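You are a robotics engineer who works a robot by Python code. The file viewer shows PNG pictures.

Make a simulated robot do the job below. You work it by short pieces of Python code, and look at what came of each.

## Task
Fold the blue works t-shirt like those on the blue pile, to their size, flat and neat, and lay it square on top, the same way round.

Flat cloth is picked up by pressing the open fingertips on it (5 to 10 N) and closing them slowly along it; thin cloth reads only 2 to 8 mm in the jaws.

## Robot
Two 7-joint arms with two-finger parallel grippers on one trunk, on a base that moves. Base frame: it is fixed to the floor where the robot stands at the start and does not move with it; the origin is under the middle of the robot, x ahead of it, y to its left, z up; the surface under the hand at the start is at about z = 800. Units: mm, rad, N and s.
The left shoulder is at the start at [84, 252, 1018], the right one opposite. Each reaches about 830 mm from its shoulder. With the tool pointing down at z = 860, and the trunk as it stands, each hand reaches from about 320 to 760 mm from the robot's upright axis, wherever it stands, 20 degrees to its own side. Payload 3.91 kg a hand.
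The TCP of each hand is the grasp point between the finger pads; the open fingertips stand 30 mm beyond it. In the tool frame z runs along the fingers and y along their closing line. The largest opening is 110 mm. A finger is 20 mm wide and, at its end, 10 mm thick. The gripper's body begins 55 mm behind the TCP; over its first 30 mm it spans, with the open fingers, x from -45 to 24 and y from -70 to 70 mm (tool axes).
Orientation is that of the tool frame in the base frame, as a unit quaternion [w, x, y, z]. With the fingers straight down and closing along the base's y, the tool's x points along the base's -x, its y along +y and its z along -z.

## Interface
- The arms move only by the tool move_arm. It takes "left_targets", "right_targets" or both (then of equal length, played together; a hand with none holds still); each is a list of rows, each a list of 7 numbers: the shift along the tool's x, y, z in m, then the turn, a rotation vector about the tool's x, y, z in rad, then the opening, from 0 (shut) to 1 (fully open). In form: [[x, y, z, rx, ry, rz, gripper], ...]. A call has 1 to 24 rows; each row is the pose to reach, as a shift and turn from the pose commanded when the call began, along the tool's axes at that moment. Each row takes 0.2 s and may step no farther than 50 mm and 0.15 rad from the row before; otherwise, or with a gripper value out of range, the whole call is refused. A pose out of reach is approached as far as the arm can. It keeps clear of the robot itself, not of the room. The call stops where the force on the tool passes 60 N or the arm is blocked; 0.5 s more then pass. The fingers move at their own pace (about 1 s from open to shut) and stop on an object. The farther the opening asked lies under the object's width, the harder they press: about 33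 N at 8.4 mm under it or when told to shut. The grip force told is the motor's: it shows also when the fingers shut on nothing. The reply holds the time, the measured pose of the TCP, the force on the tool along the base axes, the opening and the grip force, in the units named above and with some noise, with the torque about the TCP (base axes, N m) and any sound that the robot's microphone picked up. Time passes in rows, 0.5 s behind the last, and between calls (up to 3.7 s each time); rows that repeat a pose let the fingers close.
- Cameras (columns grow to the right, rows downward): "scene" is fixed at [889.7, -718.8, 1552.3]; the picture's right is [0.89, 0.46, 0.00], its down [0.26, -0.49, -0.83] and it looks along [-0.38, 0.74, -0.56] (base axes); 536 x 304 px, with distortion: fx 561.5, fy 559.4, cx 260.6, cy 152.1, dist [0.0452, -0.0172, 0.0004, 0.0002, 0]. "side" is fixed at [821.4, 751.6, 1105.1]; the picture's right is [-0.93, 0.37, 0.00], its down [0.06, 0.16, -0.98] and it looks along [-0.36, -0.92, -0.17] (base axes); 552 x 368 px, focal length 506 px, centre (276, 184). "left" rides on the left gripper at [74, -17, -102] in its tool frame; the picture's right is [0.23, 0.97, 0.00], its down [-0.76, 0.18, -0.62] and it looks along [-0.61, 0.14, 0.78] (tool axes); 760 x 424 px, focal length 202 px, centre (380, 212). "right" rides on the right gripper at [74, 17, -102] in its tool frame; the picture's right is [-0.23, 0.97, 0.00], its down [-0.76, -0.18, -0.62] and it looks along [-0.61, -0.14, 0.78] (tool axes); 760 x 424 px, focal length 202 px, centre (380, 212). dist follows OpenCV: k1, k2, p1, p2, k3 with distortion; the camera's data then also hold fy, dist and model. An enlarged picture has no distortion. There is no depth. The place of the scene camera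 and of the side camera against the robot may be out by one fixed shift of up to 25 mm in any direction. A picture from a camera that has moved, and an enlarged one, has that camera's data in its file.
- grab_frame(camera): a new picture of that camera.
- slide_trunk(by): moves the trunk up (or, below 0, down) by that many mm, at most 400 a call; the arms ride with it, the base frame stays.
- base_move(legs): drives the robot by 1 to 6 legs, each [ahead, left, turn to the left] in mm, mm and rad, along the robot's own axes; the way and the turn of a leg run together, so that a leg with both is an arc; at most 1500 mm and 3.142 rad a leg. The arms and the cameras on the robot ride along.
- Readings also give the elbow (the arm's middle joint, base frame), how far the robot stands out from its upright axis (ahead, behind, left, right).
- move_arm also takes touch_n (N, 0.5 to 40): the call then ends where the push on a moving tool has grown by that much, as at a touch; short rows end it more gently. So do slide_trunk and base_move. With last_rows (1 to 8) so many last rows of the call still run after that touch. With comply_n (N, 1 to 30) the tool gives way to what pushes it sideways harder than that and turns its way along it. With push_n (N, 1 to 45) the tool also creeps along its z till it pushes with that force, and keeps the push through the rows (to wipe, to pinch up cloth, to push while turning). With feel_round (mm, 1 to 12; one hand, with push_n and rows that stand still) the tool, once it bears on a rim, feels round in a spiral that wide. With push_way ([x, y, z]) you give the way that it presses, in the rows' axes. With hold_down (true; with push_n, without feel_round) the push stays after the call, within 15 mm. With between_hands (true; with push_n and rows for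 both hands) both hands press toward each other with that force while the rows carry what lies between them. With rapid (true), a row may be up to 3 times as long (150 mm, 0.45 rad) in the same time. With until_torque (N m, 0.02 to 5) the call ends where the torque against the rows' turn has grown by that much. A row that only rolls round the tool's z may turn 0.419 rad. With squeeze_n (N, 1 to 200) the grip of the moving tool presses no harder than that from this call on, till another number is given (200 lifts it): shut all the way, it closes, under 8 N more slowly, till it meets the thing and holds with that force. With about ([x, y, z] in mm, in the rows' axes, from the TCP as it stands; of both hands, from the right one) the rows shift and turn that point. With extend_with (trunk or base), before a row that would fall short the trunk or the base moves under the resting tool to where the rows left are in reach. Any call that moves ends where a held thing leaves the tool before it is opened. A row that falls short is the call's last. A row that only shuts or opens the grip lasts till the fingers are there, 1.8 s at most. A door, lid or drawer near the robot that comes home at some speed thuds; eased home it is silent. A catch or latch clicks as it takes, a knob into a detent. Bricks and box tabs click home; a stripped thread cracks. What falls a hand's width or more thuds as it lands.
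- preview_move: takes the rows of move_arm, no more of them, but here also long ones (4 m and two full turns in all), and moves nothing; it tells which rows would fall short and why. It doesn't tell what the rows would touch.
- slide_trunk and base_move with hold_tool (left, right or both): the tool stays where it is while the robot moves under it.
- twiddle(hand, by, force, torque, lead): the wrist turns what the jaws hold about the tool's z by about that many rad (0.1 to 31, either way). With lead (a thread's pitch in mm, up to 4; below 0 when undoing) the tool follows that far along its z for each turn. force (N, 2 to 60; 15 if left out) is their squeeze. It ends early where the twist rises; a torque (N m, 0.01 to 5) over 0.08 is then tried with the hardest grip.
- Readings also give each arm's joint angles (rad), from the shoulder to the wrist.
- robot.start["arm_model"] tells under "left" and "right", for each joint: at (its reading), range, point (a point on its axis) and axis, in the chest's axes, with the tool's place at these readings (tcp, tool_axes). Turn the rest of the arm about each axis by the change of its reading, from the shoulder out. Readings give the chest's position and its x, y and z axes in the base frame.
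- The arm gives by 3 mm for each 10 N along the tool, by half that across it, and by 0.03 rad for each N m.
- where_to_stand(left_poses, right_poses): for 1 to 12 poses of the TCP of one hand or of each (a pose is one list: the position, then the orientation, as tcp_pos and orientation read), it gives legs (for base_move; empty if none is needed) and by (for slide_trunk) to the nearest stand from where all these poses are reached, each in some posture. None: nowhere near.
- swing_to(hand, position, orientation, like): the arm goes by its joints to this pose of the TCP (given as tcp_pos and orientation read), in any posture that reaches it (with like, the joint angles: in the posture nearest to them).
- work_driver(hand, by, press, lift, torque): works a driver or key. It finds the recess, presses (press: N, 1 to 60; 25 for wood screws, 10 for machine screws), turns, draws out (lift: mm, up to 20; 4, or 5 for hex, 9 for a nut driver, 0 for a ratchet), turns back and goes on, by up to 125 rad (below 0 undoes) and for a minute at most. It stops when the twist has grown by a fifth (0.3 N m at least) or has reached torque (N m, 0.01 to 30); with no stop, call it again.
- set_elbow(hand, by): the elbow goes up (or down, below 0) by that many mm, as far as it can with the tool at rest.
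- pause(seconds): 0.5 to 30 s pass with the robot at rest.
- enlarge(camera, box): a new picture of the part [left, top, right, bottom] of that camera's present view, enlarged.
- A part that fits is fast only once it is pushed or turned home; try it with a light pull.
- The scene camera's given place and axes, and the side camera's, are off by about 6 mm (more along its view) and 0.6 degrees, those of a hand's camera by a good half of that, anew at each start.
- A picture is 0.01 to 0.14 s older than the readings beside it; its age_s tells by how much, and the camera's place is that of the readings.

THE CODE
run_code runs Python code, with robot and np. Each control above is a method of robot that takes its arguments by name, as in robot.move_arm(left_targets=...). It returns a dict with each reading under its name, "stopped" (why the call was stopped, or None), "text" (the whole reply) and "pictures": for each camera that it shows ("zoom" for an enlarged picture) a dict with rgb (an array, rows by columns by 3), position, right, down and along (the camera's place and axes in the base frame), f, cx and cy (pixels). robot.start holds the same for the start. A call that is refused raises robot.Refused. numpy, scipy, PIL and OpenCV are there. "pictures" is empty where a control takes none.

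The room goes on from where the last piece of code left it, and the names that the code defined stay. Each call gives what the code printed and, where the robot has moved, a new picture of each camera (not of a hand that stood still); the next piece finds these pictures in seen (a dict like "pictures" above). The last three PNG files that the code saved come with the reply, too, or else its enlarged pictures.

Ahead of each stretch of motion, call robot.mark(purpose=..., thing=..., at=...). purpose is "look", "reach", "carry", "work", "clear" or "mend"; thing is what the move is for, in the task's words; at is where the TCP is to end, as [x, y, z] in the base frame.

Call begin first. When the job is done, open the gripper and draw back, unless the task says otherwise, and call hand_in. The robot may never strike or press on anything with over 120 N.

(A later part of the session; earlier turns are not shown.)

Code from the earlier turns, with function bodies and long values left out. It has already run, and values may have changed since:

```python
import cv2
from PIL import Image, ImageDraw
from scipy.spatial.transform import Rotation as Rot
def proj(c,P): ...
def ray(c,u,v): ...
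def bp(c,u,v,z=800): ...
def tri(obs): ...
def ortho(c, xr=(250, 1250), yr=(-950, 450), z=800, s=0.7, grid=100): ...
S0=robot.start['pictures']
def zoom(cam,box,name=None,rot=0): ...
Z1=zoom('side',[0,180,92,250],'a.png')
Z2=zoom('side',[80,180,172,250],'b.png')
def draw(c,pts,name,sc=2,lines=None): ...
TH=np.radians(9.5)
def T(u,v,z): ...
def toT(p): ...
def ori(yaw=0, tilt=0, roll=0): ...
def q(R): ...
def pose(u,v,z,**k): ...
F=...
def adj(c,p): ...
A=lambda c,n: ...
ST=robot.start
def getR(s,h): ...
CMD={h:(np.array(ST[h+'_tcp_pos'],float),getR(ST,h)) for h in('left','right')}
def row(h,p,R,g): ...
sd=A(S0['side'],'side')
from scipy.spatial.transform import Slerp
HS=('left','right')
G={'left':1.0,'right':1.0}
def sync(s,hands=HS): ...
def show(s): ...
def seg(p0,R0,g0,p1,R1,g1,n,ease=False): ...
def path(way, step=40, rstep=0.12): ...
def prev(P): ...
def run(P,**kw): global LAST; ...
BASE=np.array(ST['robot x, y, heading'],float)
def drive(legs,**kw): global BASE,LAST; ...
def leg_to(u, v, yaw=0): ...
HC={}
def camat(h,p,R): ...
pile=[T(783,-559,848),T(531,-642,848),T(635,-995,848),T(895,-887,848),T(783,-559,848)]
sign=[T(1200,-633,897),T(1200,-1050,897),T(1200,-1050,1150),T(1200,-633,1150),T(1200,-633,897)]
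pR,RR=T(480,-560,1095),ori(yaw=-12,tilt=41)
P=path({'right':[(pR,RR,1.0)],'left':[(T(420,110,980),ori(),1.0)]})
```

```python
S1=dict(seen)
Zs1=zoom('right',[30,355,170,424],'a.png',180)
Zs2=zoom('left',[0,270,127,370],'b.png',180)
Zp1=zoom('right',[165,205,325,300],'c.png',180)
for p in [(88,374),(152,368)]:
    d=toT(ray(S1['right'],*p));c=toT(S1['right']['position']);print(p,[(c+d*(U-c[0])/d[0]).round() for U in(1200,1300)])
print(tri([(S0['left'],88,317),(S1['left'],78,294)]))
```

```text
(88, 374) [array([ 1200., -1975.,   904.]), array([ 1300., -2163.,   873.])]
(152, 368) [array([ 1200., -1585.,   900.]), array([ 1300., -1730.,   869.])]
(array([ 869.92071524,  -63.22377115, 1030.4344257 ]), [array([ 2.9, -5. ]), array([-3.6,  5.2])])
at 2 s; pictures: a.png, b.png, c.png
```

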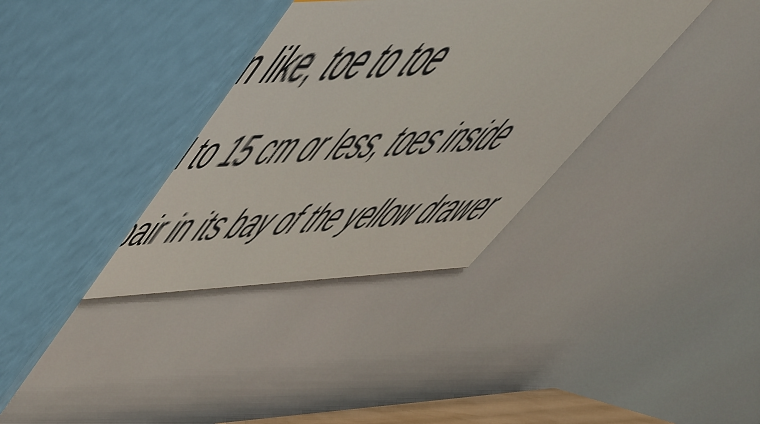

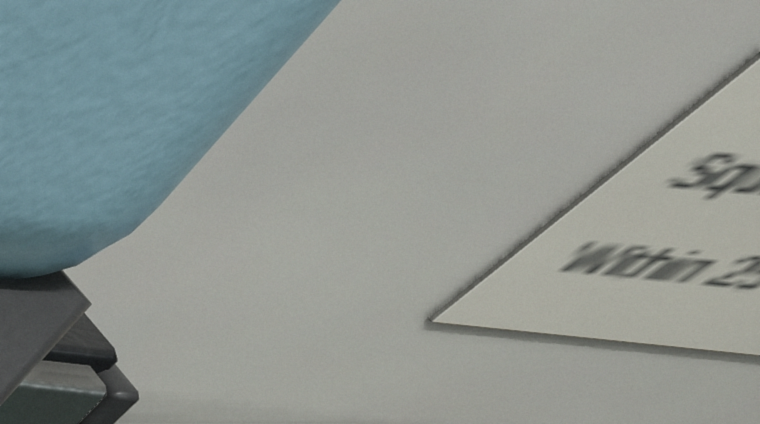

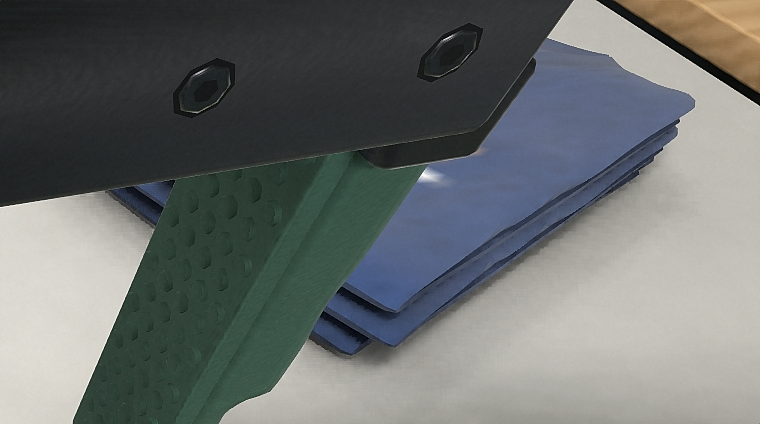

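```python
sync(LAST)
pR,RR=T(480,-560,1095),ori(yaw=-12,tilt=43)
P=path({'right':[(pR,RR,1.0)],'left':[(T(420,110,980),ori(),1.0)]})
robot.mark(purpose='look',thing='blue pile',at=list(pR))
r=run(P);S2=r['pictures']
Zs=zoom('right',[300,160,480,270],'a.png',180)
Zp=zoom('right',[190,10,440,190],'b.png',180)
```

```text
left uvz [420.2 109.9 979.7] err [ 0.2 -0.1 -0.3] 0.002 F [0.4, 0.2, 0.1] w 110.0 g 0.1 elb [ 276.  376. 1112.]
right uvz [ 480.2 -559.4 1095. ] err [0.1 0.6 0. ] 0.006 F [-0.2, 1.5, 0.8] w 110.0 g 0.1 elb [ 179. -720. 1063.]
stopped None t 4.4 base [43.2, -135.4, 0.164] chest [109.6, -129.2, 1029.4]
at 4 s; pictures: scene, right, left, side, a.png, b.png
```

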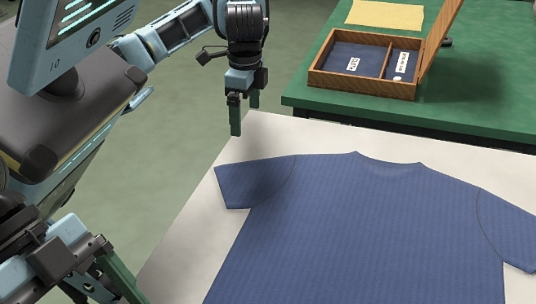

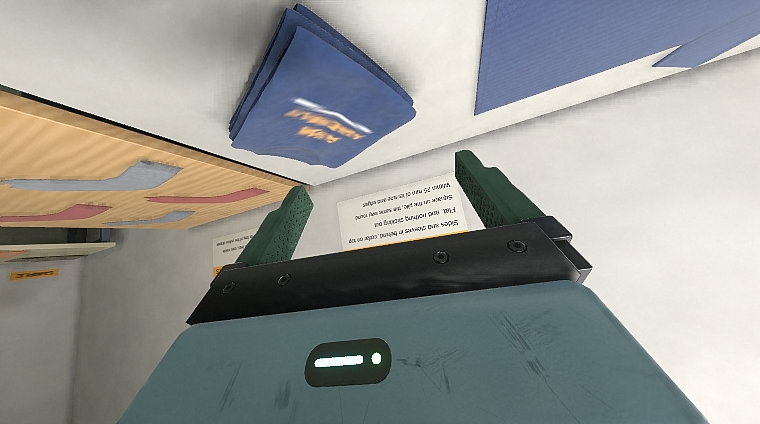

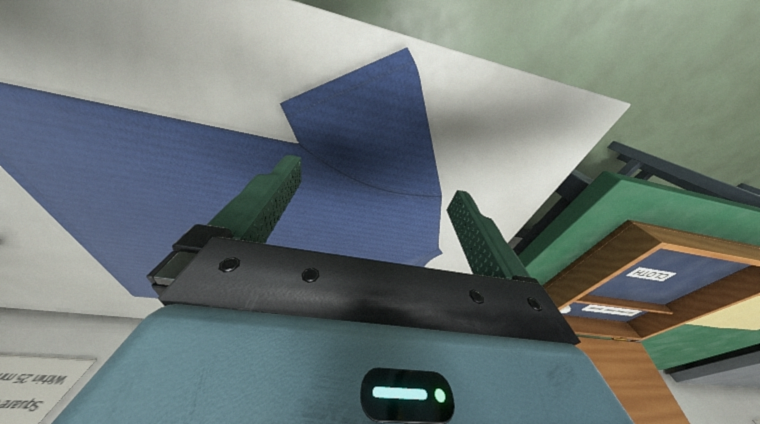

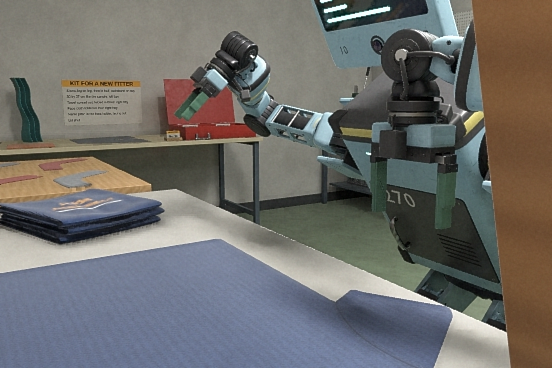

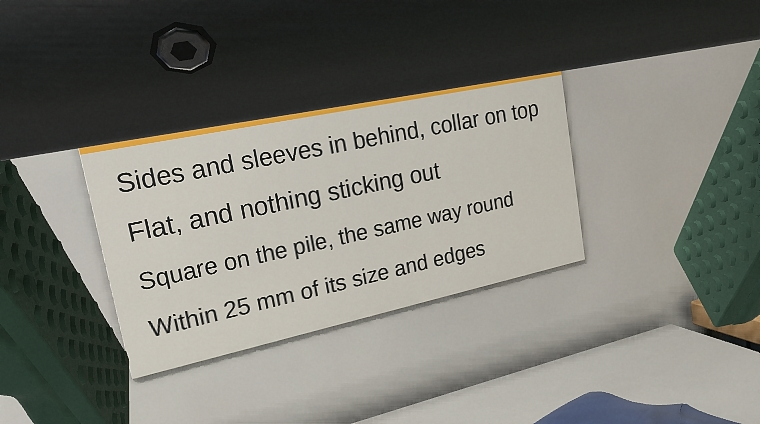

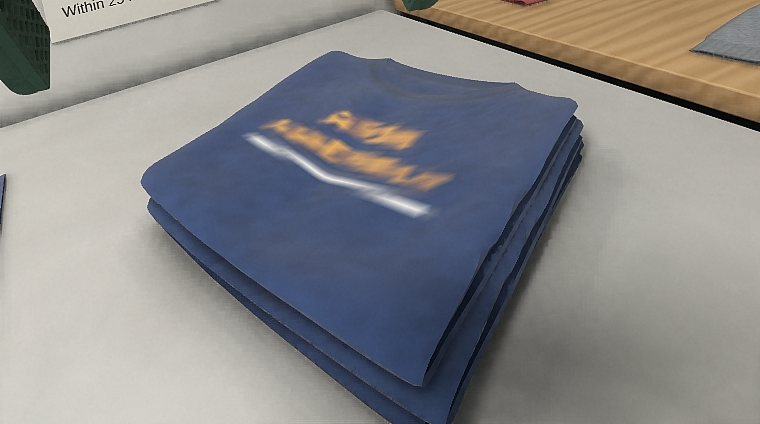

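```python
f180=lambda x,y:(760-x,424-y)
def orthoT(c,ur,vr,z,s=1.5,grid=50):
    W=int((vr[1]-vr[0])*s);H=int((ur[1]-ur[0])*s)
    V=vr[1]-(np.arange(W)+.5)/s;U=ur[1]-(np.arange(H)+.5)/s
    UU,VV=np.meshgrid(U,V,indexing='ij')
    P=np.stack([UU*np.cos(TH)-VV*np.sin(TH),UU*np.sin(TH)+VV*np.cos(TH),np.full_like(UU,z)],-1)
    uv=np.nan_to_num(proj(c,P),nan=-1e4).astype(np.float32)-0.5
    im=Image.fromarray(cv2.remap(c['rgb'],uv[...,0],uv[...,1],cv2.INTER_CUBIC))
    d=ImageDraw.Draw(im,'RGBA')
    for x in range(int(np.ceil(ur[0]/grid))*grid,ur[1],grid):
        d.line([(0,(ur[1]-x)*s),(W,(ur[1]-x)*s)],fill=(255,255,0,60));d.text((2,(ur[1]-x)*s),str(x),fill=(255,0,0))
    for y in range(int(np.ceil(vr[0]/grid))*grid,vr[1],grid):
        d.line([((vr[1]-y)*s,0),((vr[1]-y)*s,H)],fill=(255,255,0,60));d.text(((vr[1]-y)*s+2,2),str(y),fill=(255,0,0))
    return im
z1,z2=A(Z1,'side'),A(Z2,'side')
for n,o in {'nearfold':[(Zp,*f180(422,386)),(Zp1,*f180(394,313)),(z2,466,128)],'nearfold2':[(Zp,*f180(422,386)),(Zp1,*f180(394,313))],
 'nearcollar':[(Zp,*f180(577,103)),(Zp1,*f180(694,103))],'collarpt':[(Zp,*f180(514,83)),(Zp1,*f180(609,56))],'farfold':[(Zp,*f180(141,181)),(z1,330,232)],'collarpt far':[(Zp,*f180(388,59)),(z1,351,78)]}.items():
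    p,e=tri(o);print(n,toT(p).round(1),e)
Zp2=zoom('right',[200,0,440,180])
orthoT(Zp2,(450,1000),(-1100,-450),850).save('a.png')
Zf=zoom('right',[460,0,760,130])
orthoT(Zf,(650,1200),(-500,400),801,s=1).save('b.png')
orthoT(S2['left'],(300,1100),(-500,400),801,s=1).save('c.png')
```

```text
nearfold [ 530.  -643.4  851. ] [array([4.1, 1.7]), array([-5. , -0.5]), array([0.2, 1.6])]
nearfold2 [ 533.7 -647.6  844.9] [array([2.1, 2.9]), array([-1.2, -2.3])]
nearcollar [ 660.  -965.9  841.5] [array([1.2, 1.4]), array([-0.3, -2.3])]
collarpt [ 727.6 -966.2  836.5] [array([0.5, 0.9]), array([ 0.1, -1.5])]
farfold [ 781.  -551.8  852.2] [array([0.1, 1.9]), array([2.5, 2.7])]
collarpt far [ 739.6 -810.2  888.5] [array([ -2.8, -17. ]), array([-16.3, -30.4])]
Traceback (most recent call last):
  File "code13", line 24, in <module>
    orthoT(S2['left'],(300,1100),(-500,400),801,s=1).save('c.png')
           ~~^^^^^^^^
KeyError: 'left'
at 4 s; pictures: a.png, b.png
```

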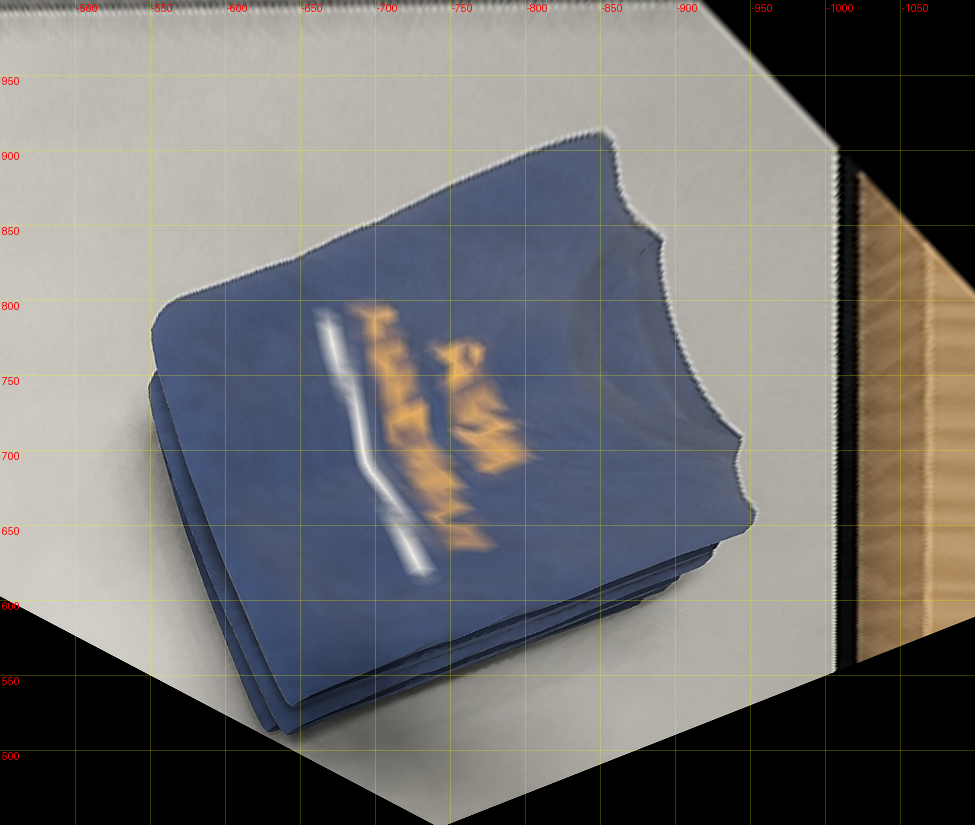

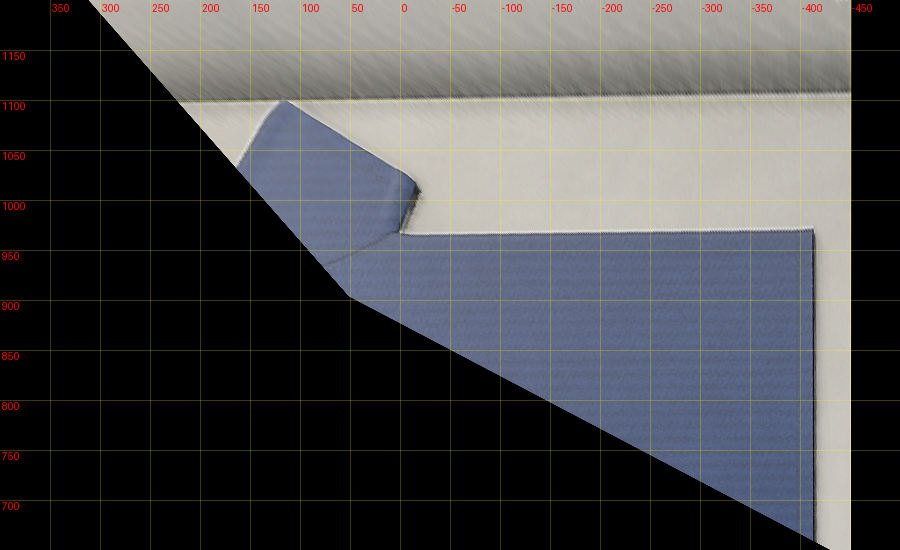

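```python
S2=dict(seen)
Zl=zoom('left',[250,30,470,270])
orthoT(Zl,(300,700),(-80,330),801,s=2).save('a.png')
zoom('left',[370,35,440,85],'b.png',180)
zoom('scene',[340,135,440,185],'c.png')
```

```text
at 4 s; pictures: a.png, b.png, c.png
```

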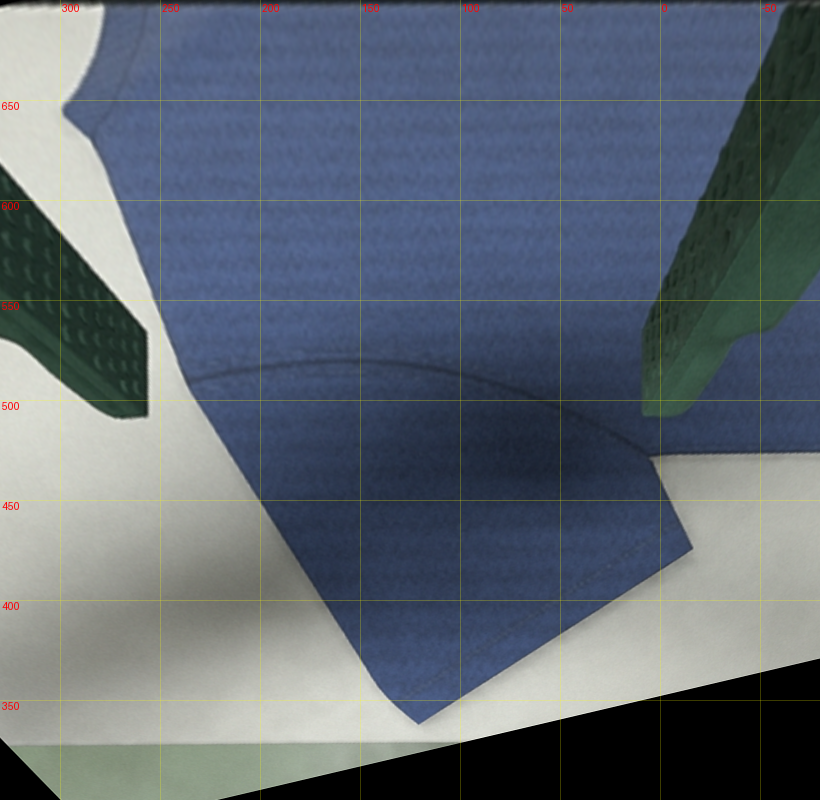

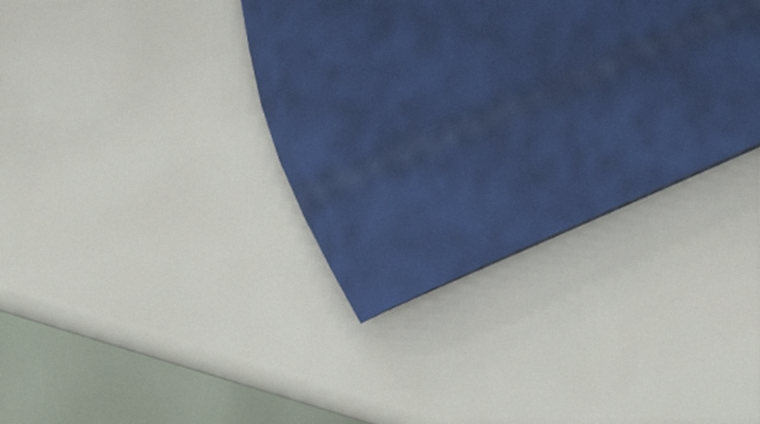

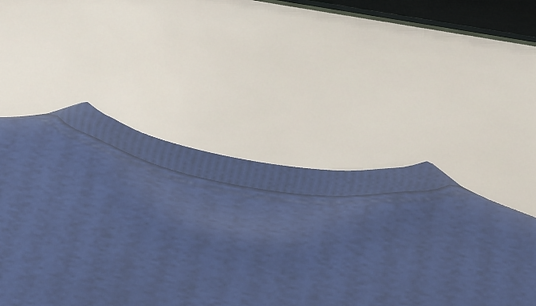

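```python
print(LAST['left_joint angles'],LAST['right_joint angles'])
g0=42/110
for yl,yr in[(-90,90),(90,-90)]:
    L=lambda u,z,g=0,v=114:(T(u,v,z),ori(yaw=yl),g)
    R_=lambda u,z,g=0,v=-396:(T(u,v,z),ori(yaw=yr),g)
    P=path({'left':[L(380,880,g0),L(380,835,g0),L(330,850),L(510,980),L(690,840),L(720,850)],'right':[R_(505,880,g0),R_(505,835,g0),R_(455,850),R_(510,880),R_(570,840),R_(600,850)]})
    prev(P)
```

```text
[2.684, 1.028, -1.642, 2.171, 1.993, -1.723, 1.166] [2.634, 1.396, -1.29, 2.152, -1.712, 1.7, -2.244]
33 left hand would fall short: row 14, 15 (row 14: joint 4 at its end (1 is at the shoulder); short by 4.0 mm and 0.0 rad; another posture of the arm reaches the last pose; with extend_with the robot looks for a place from which the rows are in reach)
right hand would fall short: row 7, 8, 9, 10, 11, 12, 13, 14, 15, 16, 17, 18, 19, 20, 21, 22, 23, 24 (row 7: joint 7 at its end (1 is at the shoulder); short by 8.0 mm and 0.07 rad; another posture of the arm reaches the last pose; with extend_with the robot looks for a place from which the rows are in reach)
31 left hand would fall short: row 13, 14 (row 13: joint 4 at its end (1 is at the shoulder); short by 4.0 mm and 0.0 rad; another posture of the arm reaches the last pose; with extend_with the robot looks for a place from which the rows are in reach)
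at 4 s; pictures: scene, side
```

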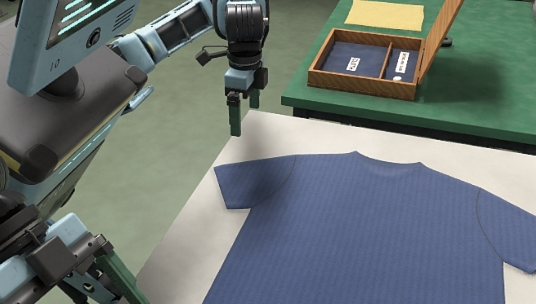

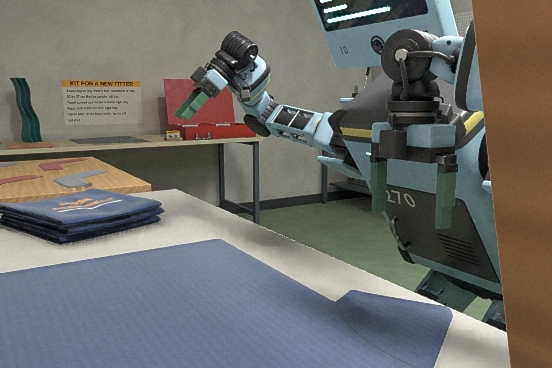

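```python
RY=ori(yaw=-90)
robot.mark(purpose='reach',thing='blue works t-shirt: near sleeve tip and hem corner',at=list(T(380,114,845)))
P=path({'left':[(T(385,114,890),ori(yaw=-80),g0),(T(380,114,845),RY,g0)],'right':[(T(503,-405,900),ori(yaw=-80,tilt=4),g0),(T(505,-396,845),RY,g0)]})
r=run(P)
def sheet(ims,name,horiz=True):
    if horiz: o=Image.new('RGB',(sum(i.width for i in ims),max(i.height for i in ims)))
    else: o=Image.new('RGB',(max(i.width for i in ims),sum(i.height for i in ims)))
    k=0
    for i in ims:
        o.paste(i,(k,0) if horiz else (0,k));k+=i.width if horiz else i.height
    o.save(name)
def grab(c): return robot.grab_frame(camera=c)['pictures'][c]
sheet([orthoT(grab('left'),(300,500),(0,220),801,s=2.2,grid=20),orthoT(grab('right'),(420,620),(-500,-280),801,s=2.2,grid=20)],'a.png')
```

```text
left uvz [379.8 113.6 845.1] err [-0.2 -0.5  0.1] 0.003 F [0.0, 0.3, 0.1] w 41.7 g 0.2 elb [ 262.  398. 1043.]
right uvz [ 504.9 -396.4  844.9] err [-0.  -0.4 -0.1] 0.003 F [0.0, 0.2, -0.2] w 41.7 g 0.0 elb [ 326. -648. 1023.]
stopped None t 7.7 base [43.2, -135.4, 0.164] chest [109.8, -129.9, 1028.1]
at 8 s; pictures: scene, right, left, side, a.png
```

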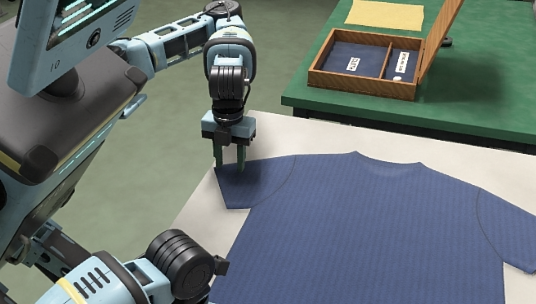

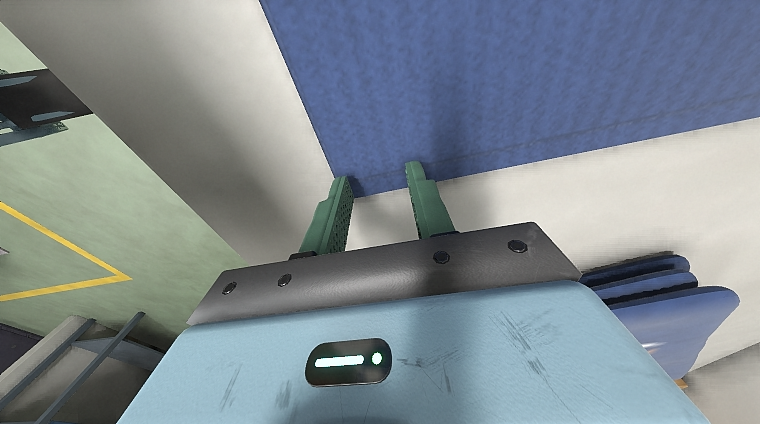

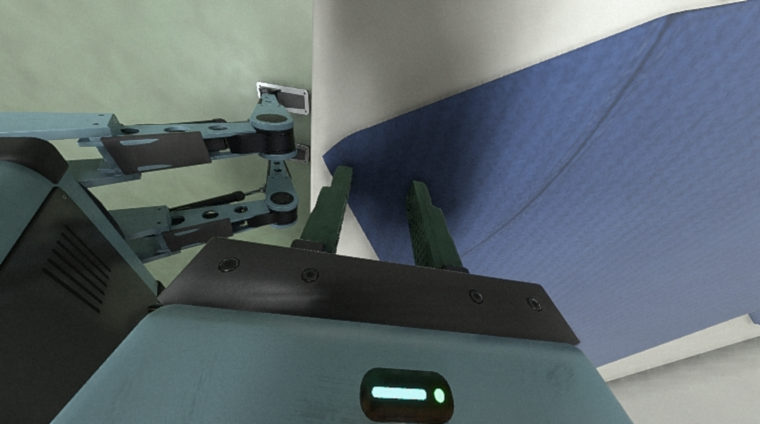

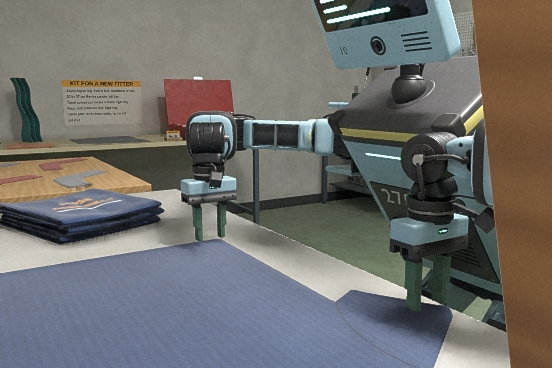

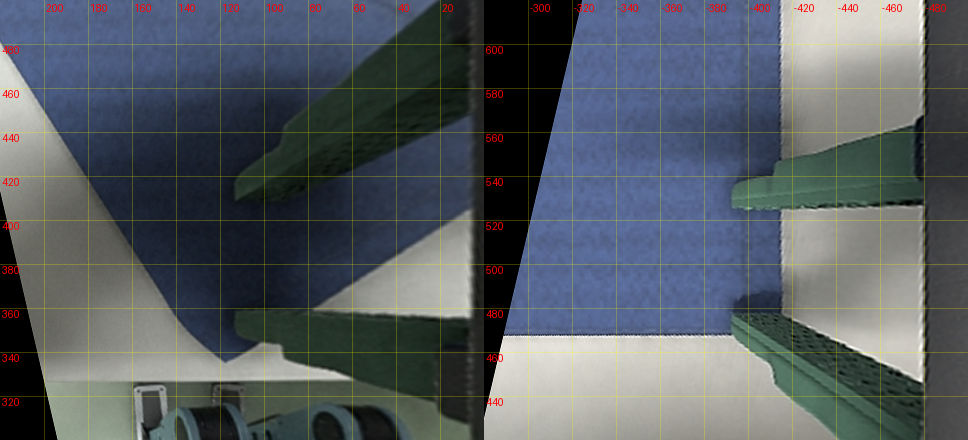

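```python
robot.mark(purpose='reach',thing='blue works t-shirt: near sleeve tip and hem corner',at=list(T(377,114,831)))
P={'left':[(T(377,114,838),RY,g0)]*5,'right':[(T(501,-396,838),RY,g0)]*5}
r=run(P,push_n=7);print(r['text'])
```

```text
left uvz [376.8 113.9 831.4] err [-0.2 -0.2 -6.6] 0.004 F [0.9, 0.8, 7.4] w 41.7 g 0.0 elb [ 261.  399. 1037.]
right uvz [ 500.8 -395.6  833.6] err [-0.3  0.4 -4.4] 0.006 F [-0.4, -0.3, 7.8] w 41.7 g 0.1 elb [ 324. -649. 1018.]
stopped None t 8.9 base [43.2, -135.4, 0.164] chest [109.1, -129.9, 1028.5]
clock: 8.9
left_tcp_pos: [352.8, 174.5, 831.4]
left_orientation: [0.0, 0.646, 0.763, 0.002]
left_ft_force: [0.9, 0.8, 7.4]
left_mean force: [0.57, 0.51, 3.08]
left_moment: [-0.09, 0.14, 0.01]
left_width: 41.7
left_grip_force: 0.0
left_joint angles: [2.332, 1.159, -1.723, 2.45, 1.599, -1.517, -0.286]
left_elbow: [192.0, 436.8, 1036.9]
right_tcp_pos: [559.2, -307.5, 833.6]
right_orientation: [0.002, 0.646, 0.763, 0.002]
right_ft_force: [-0.4, -0.3, 7.8]
right_mean force: [-0.32, -0.13, 5.23]
right_moment: [-0.04, -0.03, 0.01]
right_width: 41.7
right_grip_force: 0.1
right_joint angles: [2.18, 0.942, -1.553, 2.0, -1.566, 1.585, -0.511]
right_elbow: [427.0, -586.9, 1017.9]
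left joints allow a turn about the tool's z of: [2.618, -3.142]
right joints allow a turn about the tool's z of: [3.491, -2.443]
trunk travel left (down, up): [-278.0, 237.0]
robot x, y, heading: [43.2, -135.4, 0.164]
stands out: [540.0, 320.0, 610.0, 570.0]
chest position: [109.1, -129.9, 1028.5]
chest axes: [[0.8099, 0.1373, -0.5703], [-0.1672, 0.9859, 0.0], [0.5623, 0.0954, 0.8214]]
at 9 s; pictures: scene, right, left, side
```

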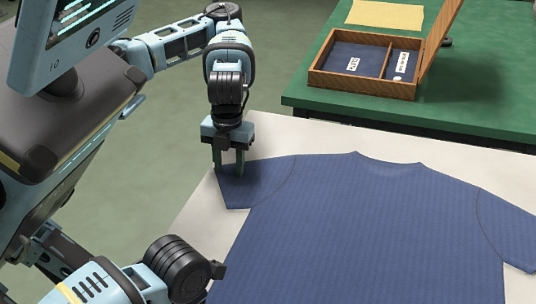

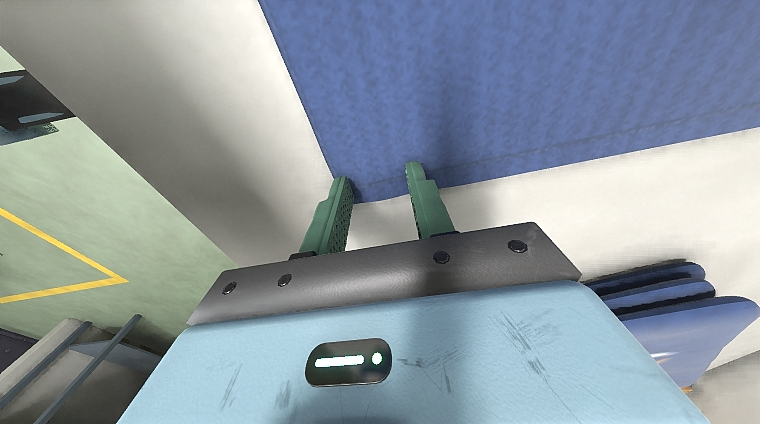

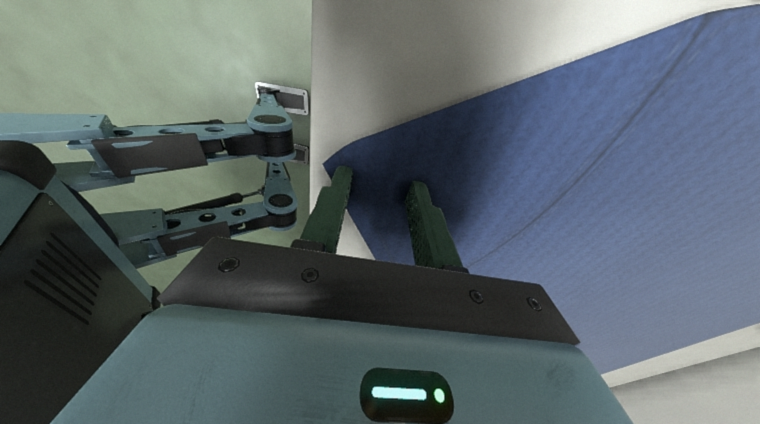

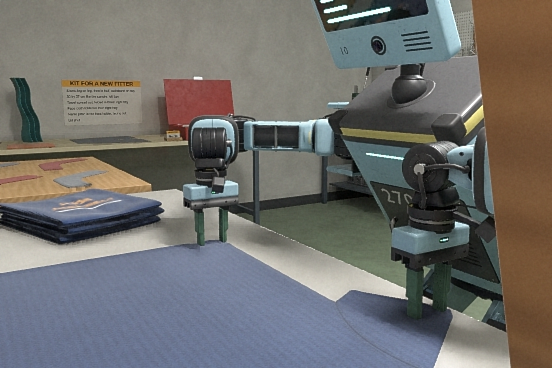

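```python
def syncz(r,hands=HS):
    for h in hands:
        p,R=CMD[h];p=p.copy();p[2]=r[h+'_tcp_pos'][2]-0.3*max(r[h+'_ft_force'][2],0);CMD[h]=(p,R)
def pinch(shift,n=8,push=7,end=3):
    # shift: {hand: total TCP shift (base frame)} made while the fingers close
    P={}
    for h,d in shift.items():
        p,R=CMD[h];g=G[h]
        P[h]=[(p+np.array(d)*i/n,R,g*(1-i/n)) for i in range(1,n+1)]+[(p+np.array(d),R,0.0)]*end
    r=run(P,push_n=push);syncz(r,shift.keys());return r
syncz(LAST)
r=pinch({'left':T(18,0,0),'right':T(18,0,0)})
a=zoom('left',[300,110,460,250]);b=zoom('right',[300,110,460,250])
sheet([Image.fromarray(a['rgb']).rotate(180),Image.fromarray(b['rgb']).rotate(180)],'a.png',False)
```

```text
left uvz [394.1 114.  831.2] err [-0.9 -0.1  2. ] 0.001 F [-1.6, 0.8, 7.6] w 3.7 g 32.6 elb [ 269.  395. 1037.]
right uvz [ 518.2 -395.3  833.7] err [-0.9  0.5  2.4] 0.003 F [-1.3, -0.3, 6.4] w 5.9 g 4.3 elb [ 334. -641. 1017.]
stopped None t 11.4 base [43.2, -135.4, 0.164] chest [109.0, -130.1, 1028.4]
at 11 s; pictures: scene, right, left, side, a.png
```

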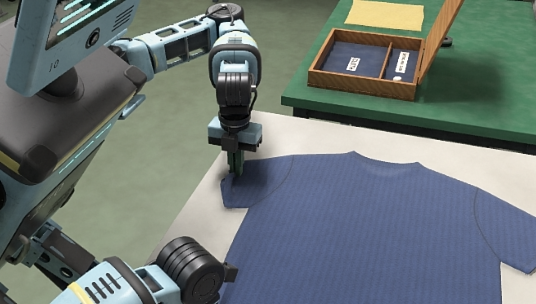

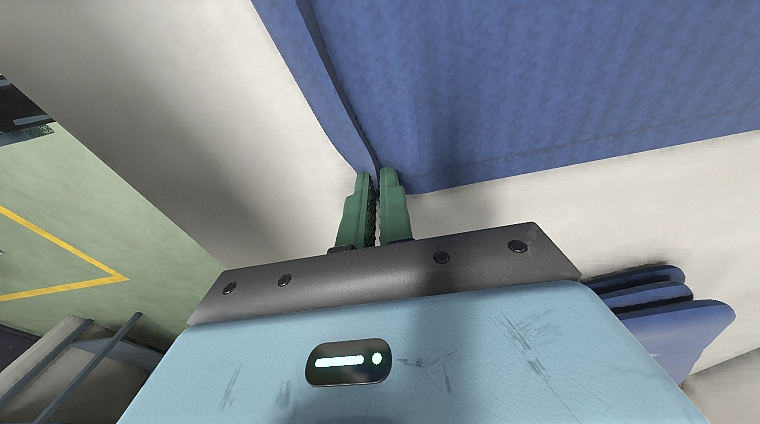

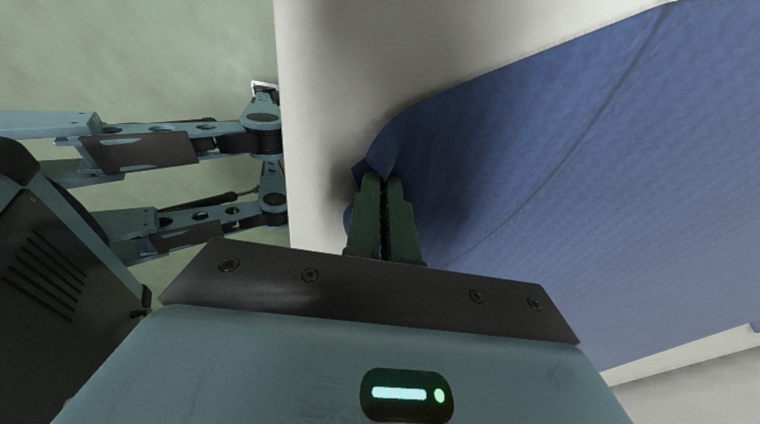

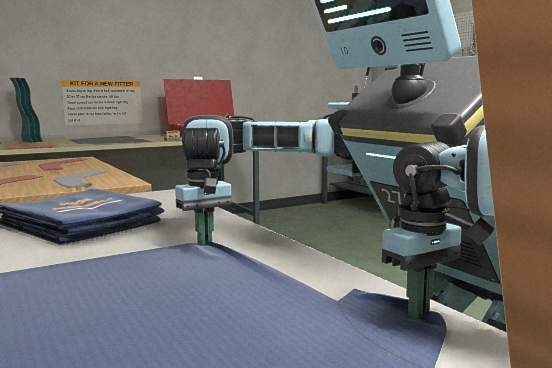

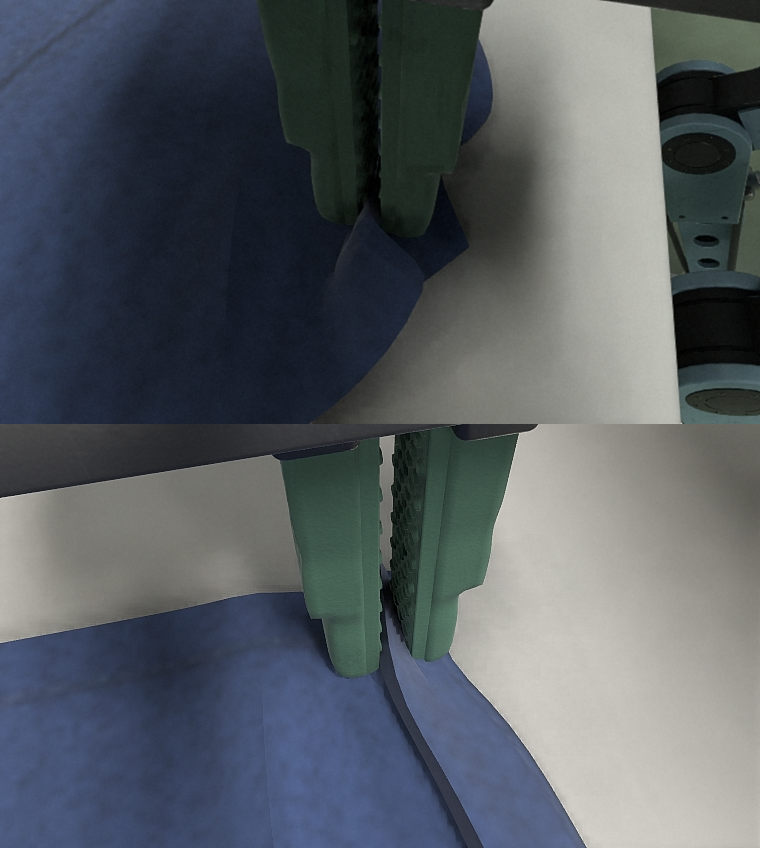

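```python
robot.mark(purpose='work',thing='blue works t-shirt: draw it into reach',at=list(T(200,114,850)))
P=path({'left':[(T(393,114,842),RY,0),(T(350,114,850),RY,0)],'right':[(T(517,-396,844),RY,0),(T(474,-396,850),RY,0)]},step=12)
r=run(P)
a=zoom('left',[300,110,460,250]);b=zoom('right',[300,110,460,250])
sheet([Image.fromarray(a['rgb']).rotate(180),Image.fromarray(b['rgb']).rotate(180)],'a.png',False)
```

```text
clock: 13.1
left_tcp_pos: [333.9, 171.1, 849.1]
left_orientation: [0.001, 0.646, 0.764, 0.0]
left_ft_force: [0.0, 0.2, -0.1]
left_moment: [-0.03, -0.03, 0.02]
left_width: 3.7
left_grip_force: 33.4
left_joint angles: [2.353, 1.187, -1.667, 2.515, 1.662, -1.557, -0.246]
left_elbow: [183.0, 440.1, 1040.9]
left hand out of reach, approached as far as the arm can: row 6 (row 6: joint 4 at its end (1 is at the shoulder); short by 8.0 mm and 0.0 rad)
right_tcp_pos: [532.9, -312.3, 849.1]
right_orientation: [0.0, 0.646, 0.763, -0.002]
right_ft_force: [0.6, 0.2, 0.0]
right_moment: [0.03, 0.02, 0.0]
right_width: 3.9
right_grip_force: 33.5
right_joint angles: [2.194, 0.984, -1.517, 2.1, -1.529, 1.627, -0.452]
right_elbow: [417.9, -596.8, 1022.0]
left joints allow a turn about the tool's z of: [2.618, -3.142]
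right joints allow a turn about the tool's z of: [3.316, -2.443]
trunk travel left (down, up): [-278.0, 237.0]
robot x, y, heading: [43.2, -135.4, 0.164]
stands out: [510.0, 320.0, 610.0, 580.0]
chest position: [109.7, -129.7, 1028.2]
chest axes: [[0.8093, 0.1373, -0.5711], [-0.1672, 0.9859, 0.0], [0.563, 0.0955, 0.8209]]
left uvz [357.6 113.6 849.1] err [ 7.5  0.9 -0.9] 0.002 F [0.0, 0.2, -0.1] w 3.7 g 33.4 elb [ 253.  404. 1041.]
right uvz [ 474.  -396.   849.1] err [ 0.   0.  -0.9] 0.004 F [0.6, 0.2, 0.0] w 3.9 g 33.5 elb [ 314. -658. 1022.]
stopped None t 13.1 base [43.2, -135.4, 0.164] chest [109.7, -129.7, 1028.2]
at 13 s; pictures: scene, right, left, side, a.png
```

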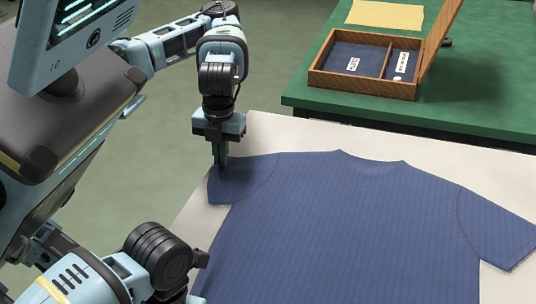

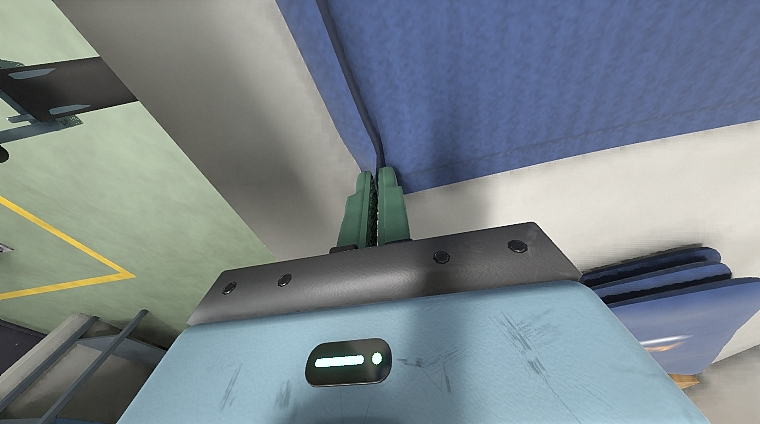

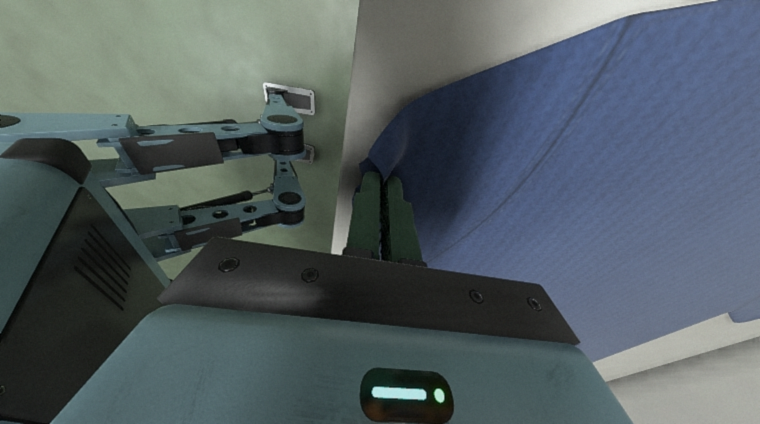

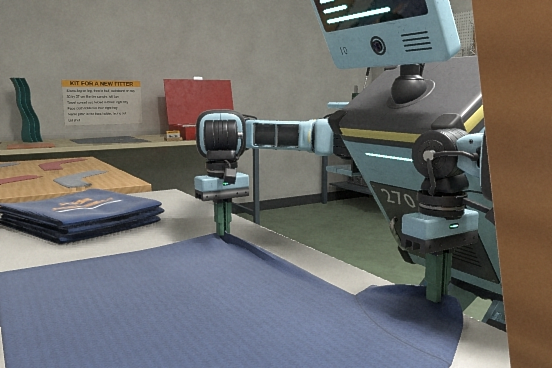

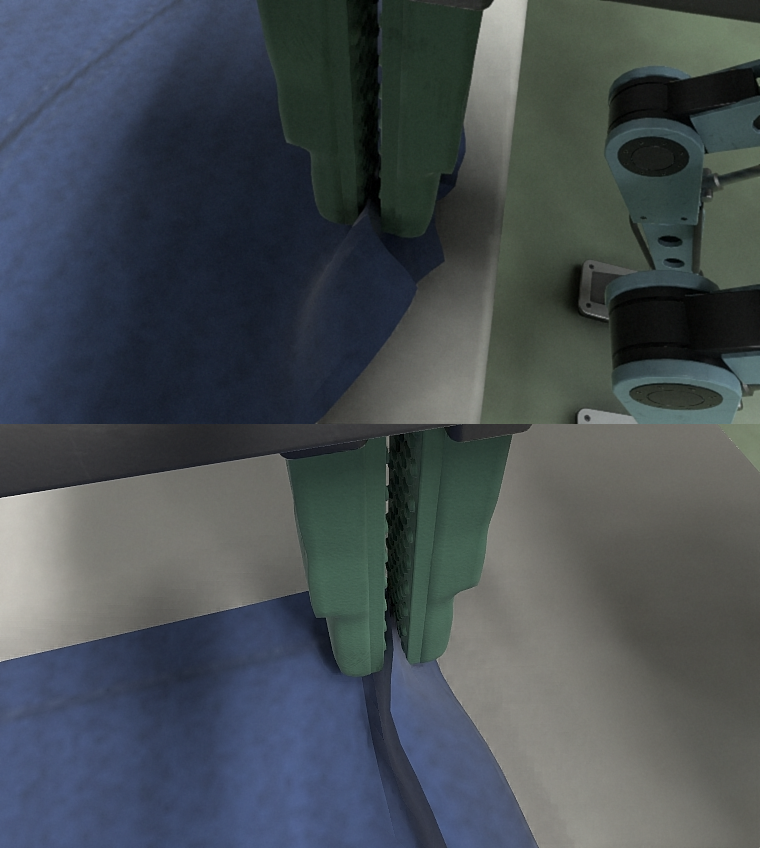

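```python
def syncp(r,hands=HS):
    for h in hands: CMD[h]=(np.array(r[h+'_tcp_pos'],float),CMD[h][1])
syncp(LAST,['left'])
r=drive([[-150,0,0]])
print(toT(np.array([*BASE[:2],0])))
def tops(name='a.png',z=801,ur=(200,1050),vr=(-500,400),s=0.85):
    sheet([orthoT(A(grab('scene'),'scene'),ur,vr,z,s=s),orthoT(A(grab('side'),'side'),ur,vr,z,s=s)],name)
def toph(name='b.png',z=801,ur=(200,1050),vr=(-500,400),s=0.85):
    sheet([orthoT(grab('left'),ur,vr,z,s=s),orthoT(grab('right'),ur,vr,z,s=s)],name)
tops();toph()
```

```text
left uvz [212.6 113.2 849.1] err [0.8 2.2 0. ] 0.004 F [-0.1, 0.2, -0.1] w 3.6 g 32.8 elb [ 108.  403. 1040.]
right uvz [ 327.4 -396.7  849.1] err [-1.7  1.4 -0.9] 0.004 F [-0.2, 0.3, 0.1] w 3.9 g 33.2 elb [ 166. -660. 1021.]
stopped None t 14.9 base [-100.0, -162.4, 0.166] chest [-34.3, -154.1, 1028.4]
[-125.43229135 -143.6680211     0.        ]
at 15 s; pictures: scene, right, left, side, a.png, b.png
```

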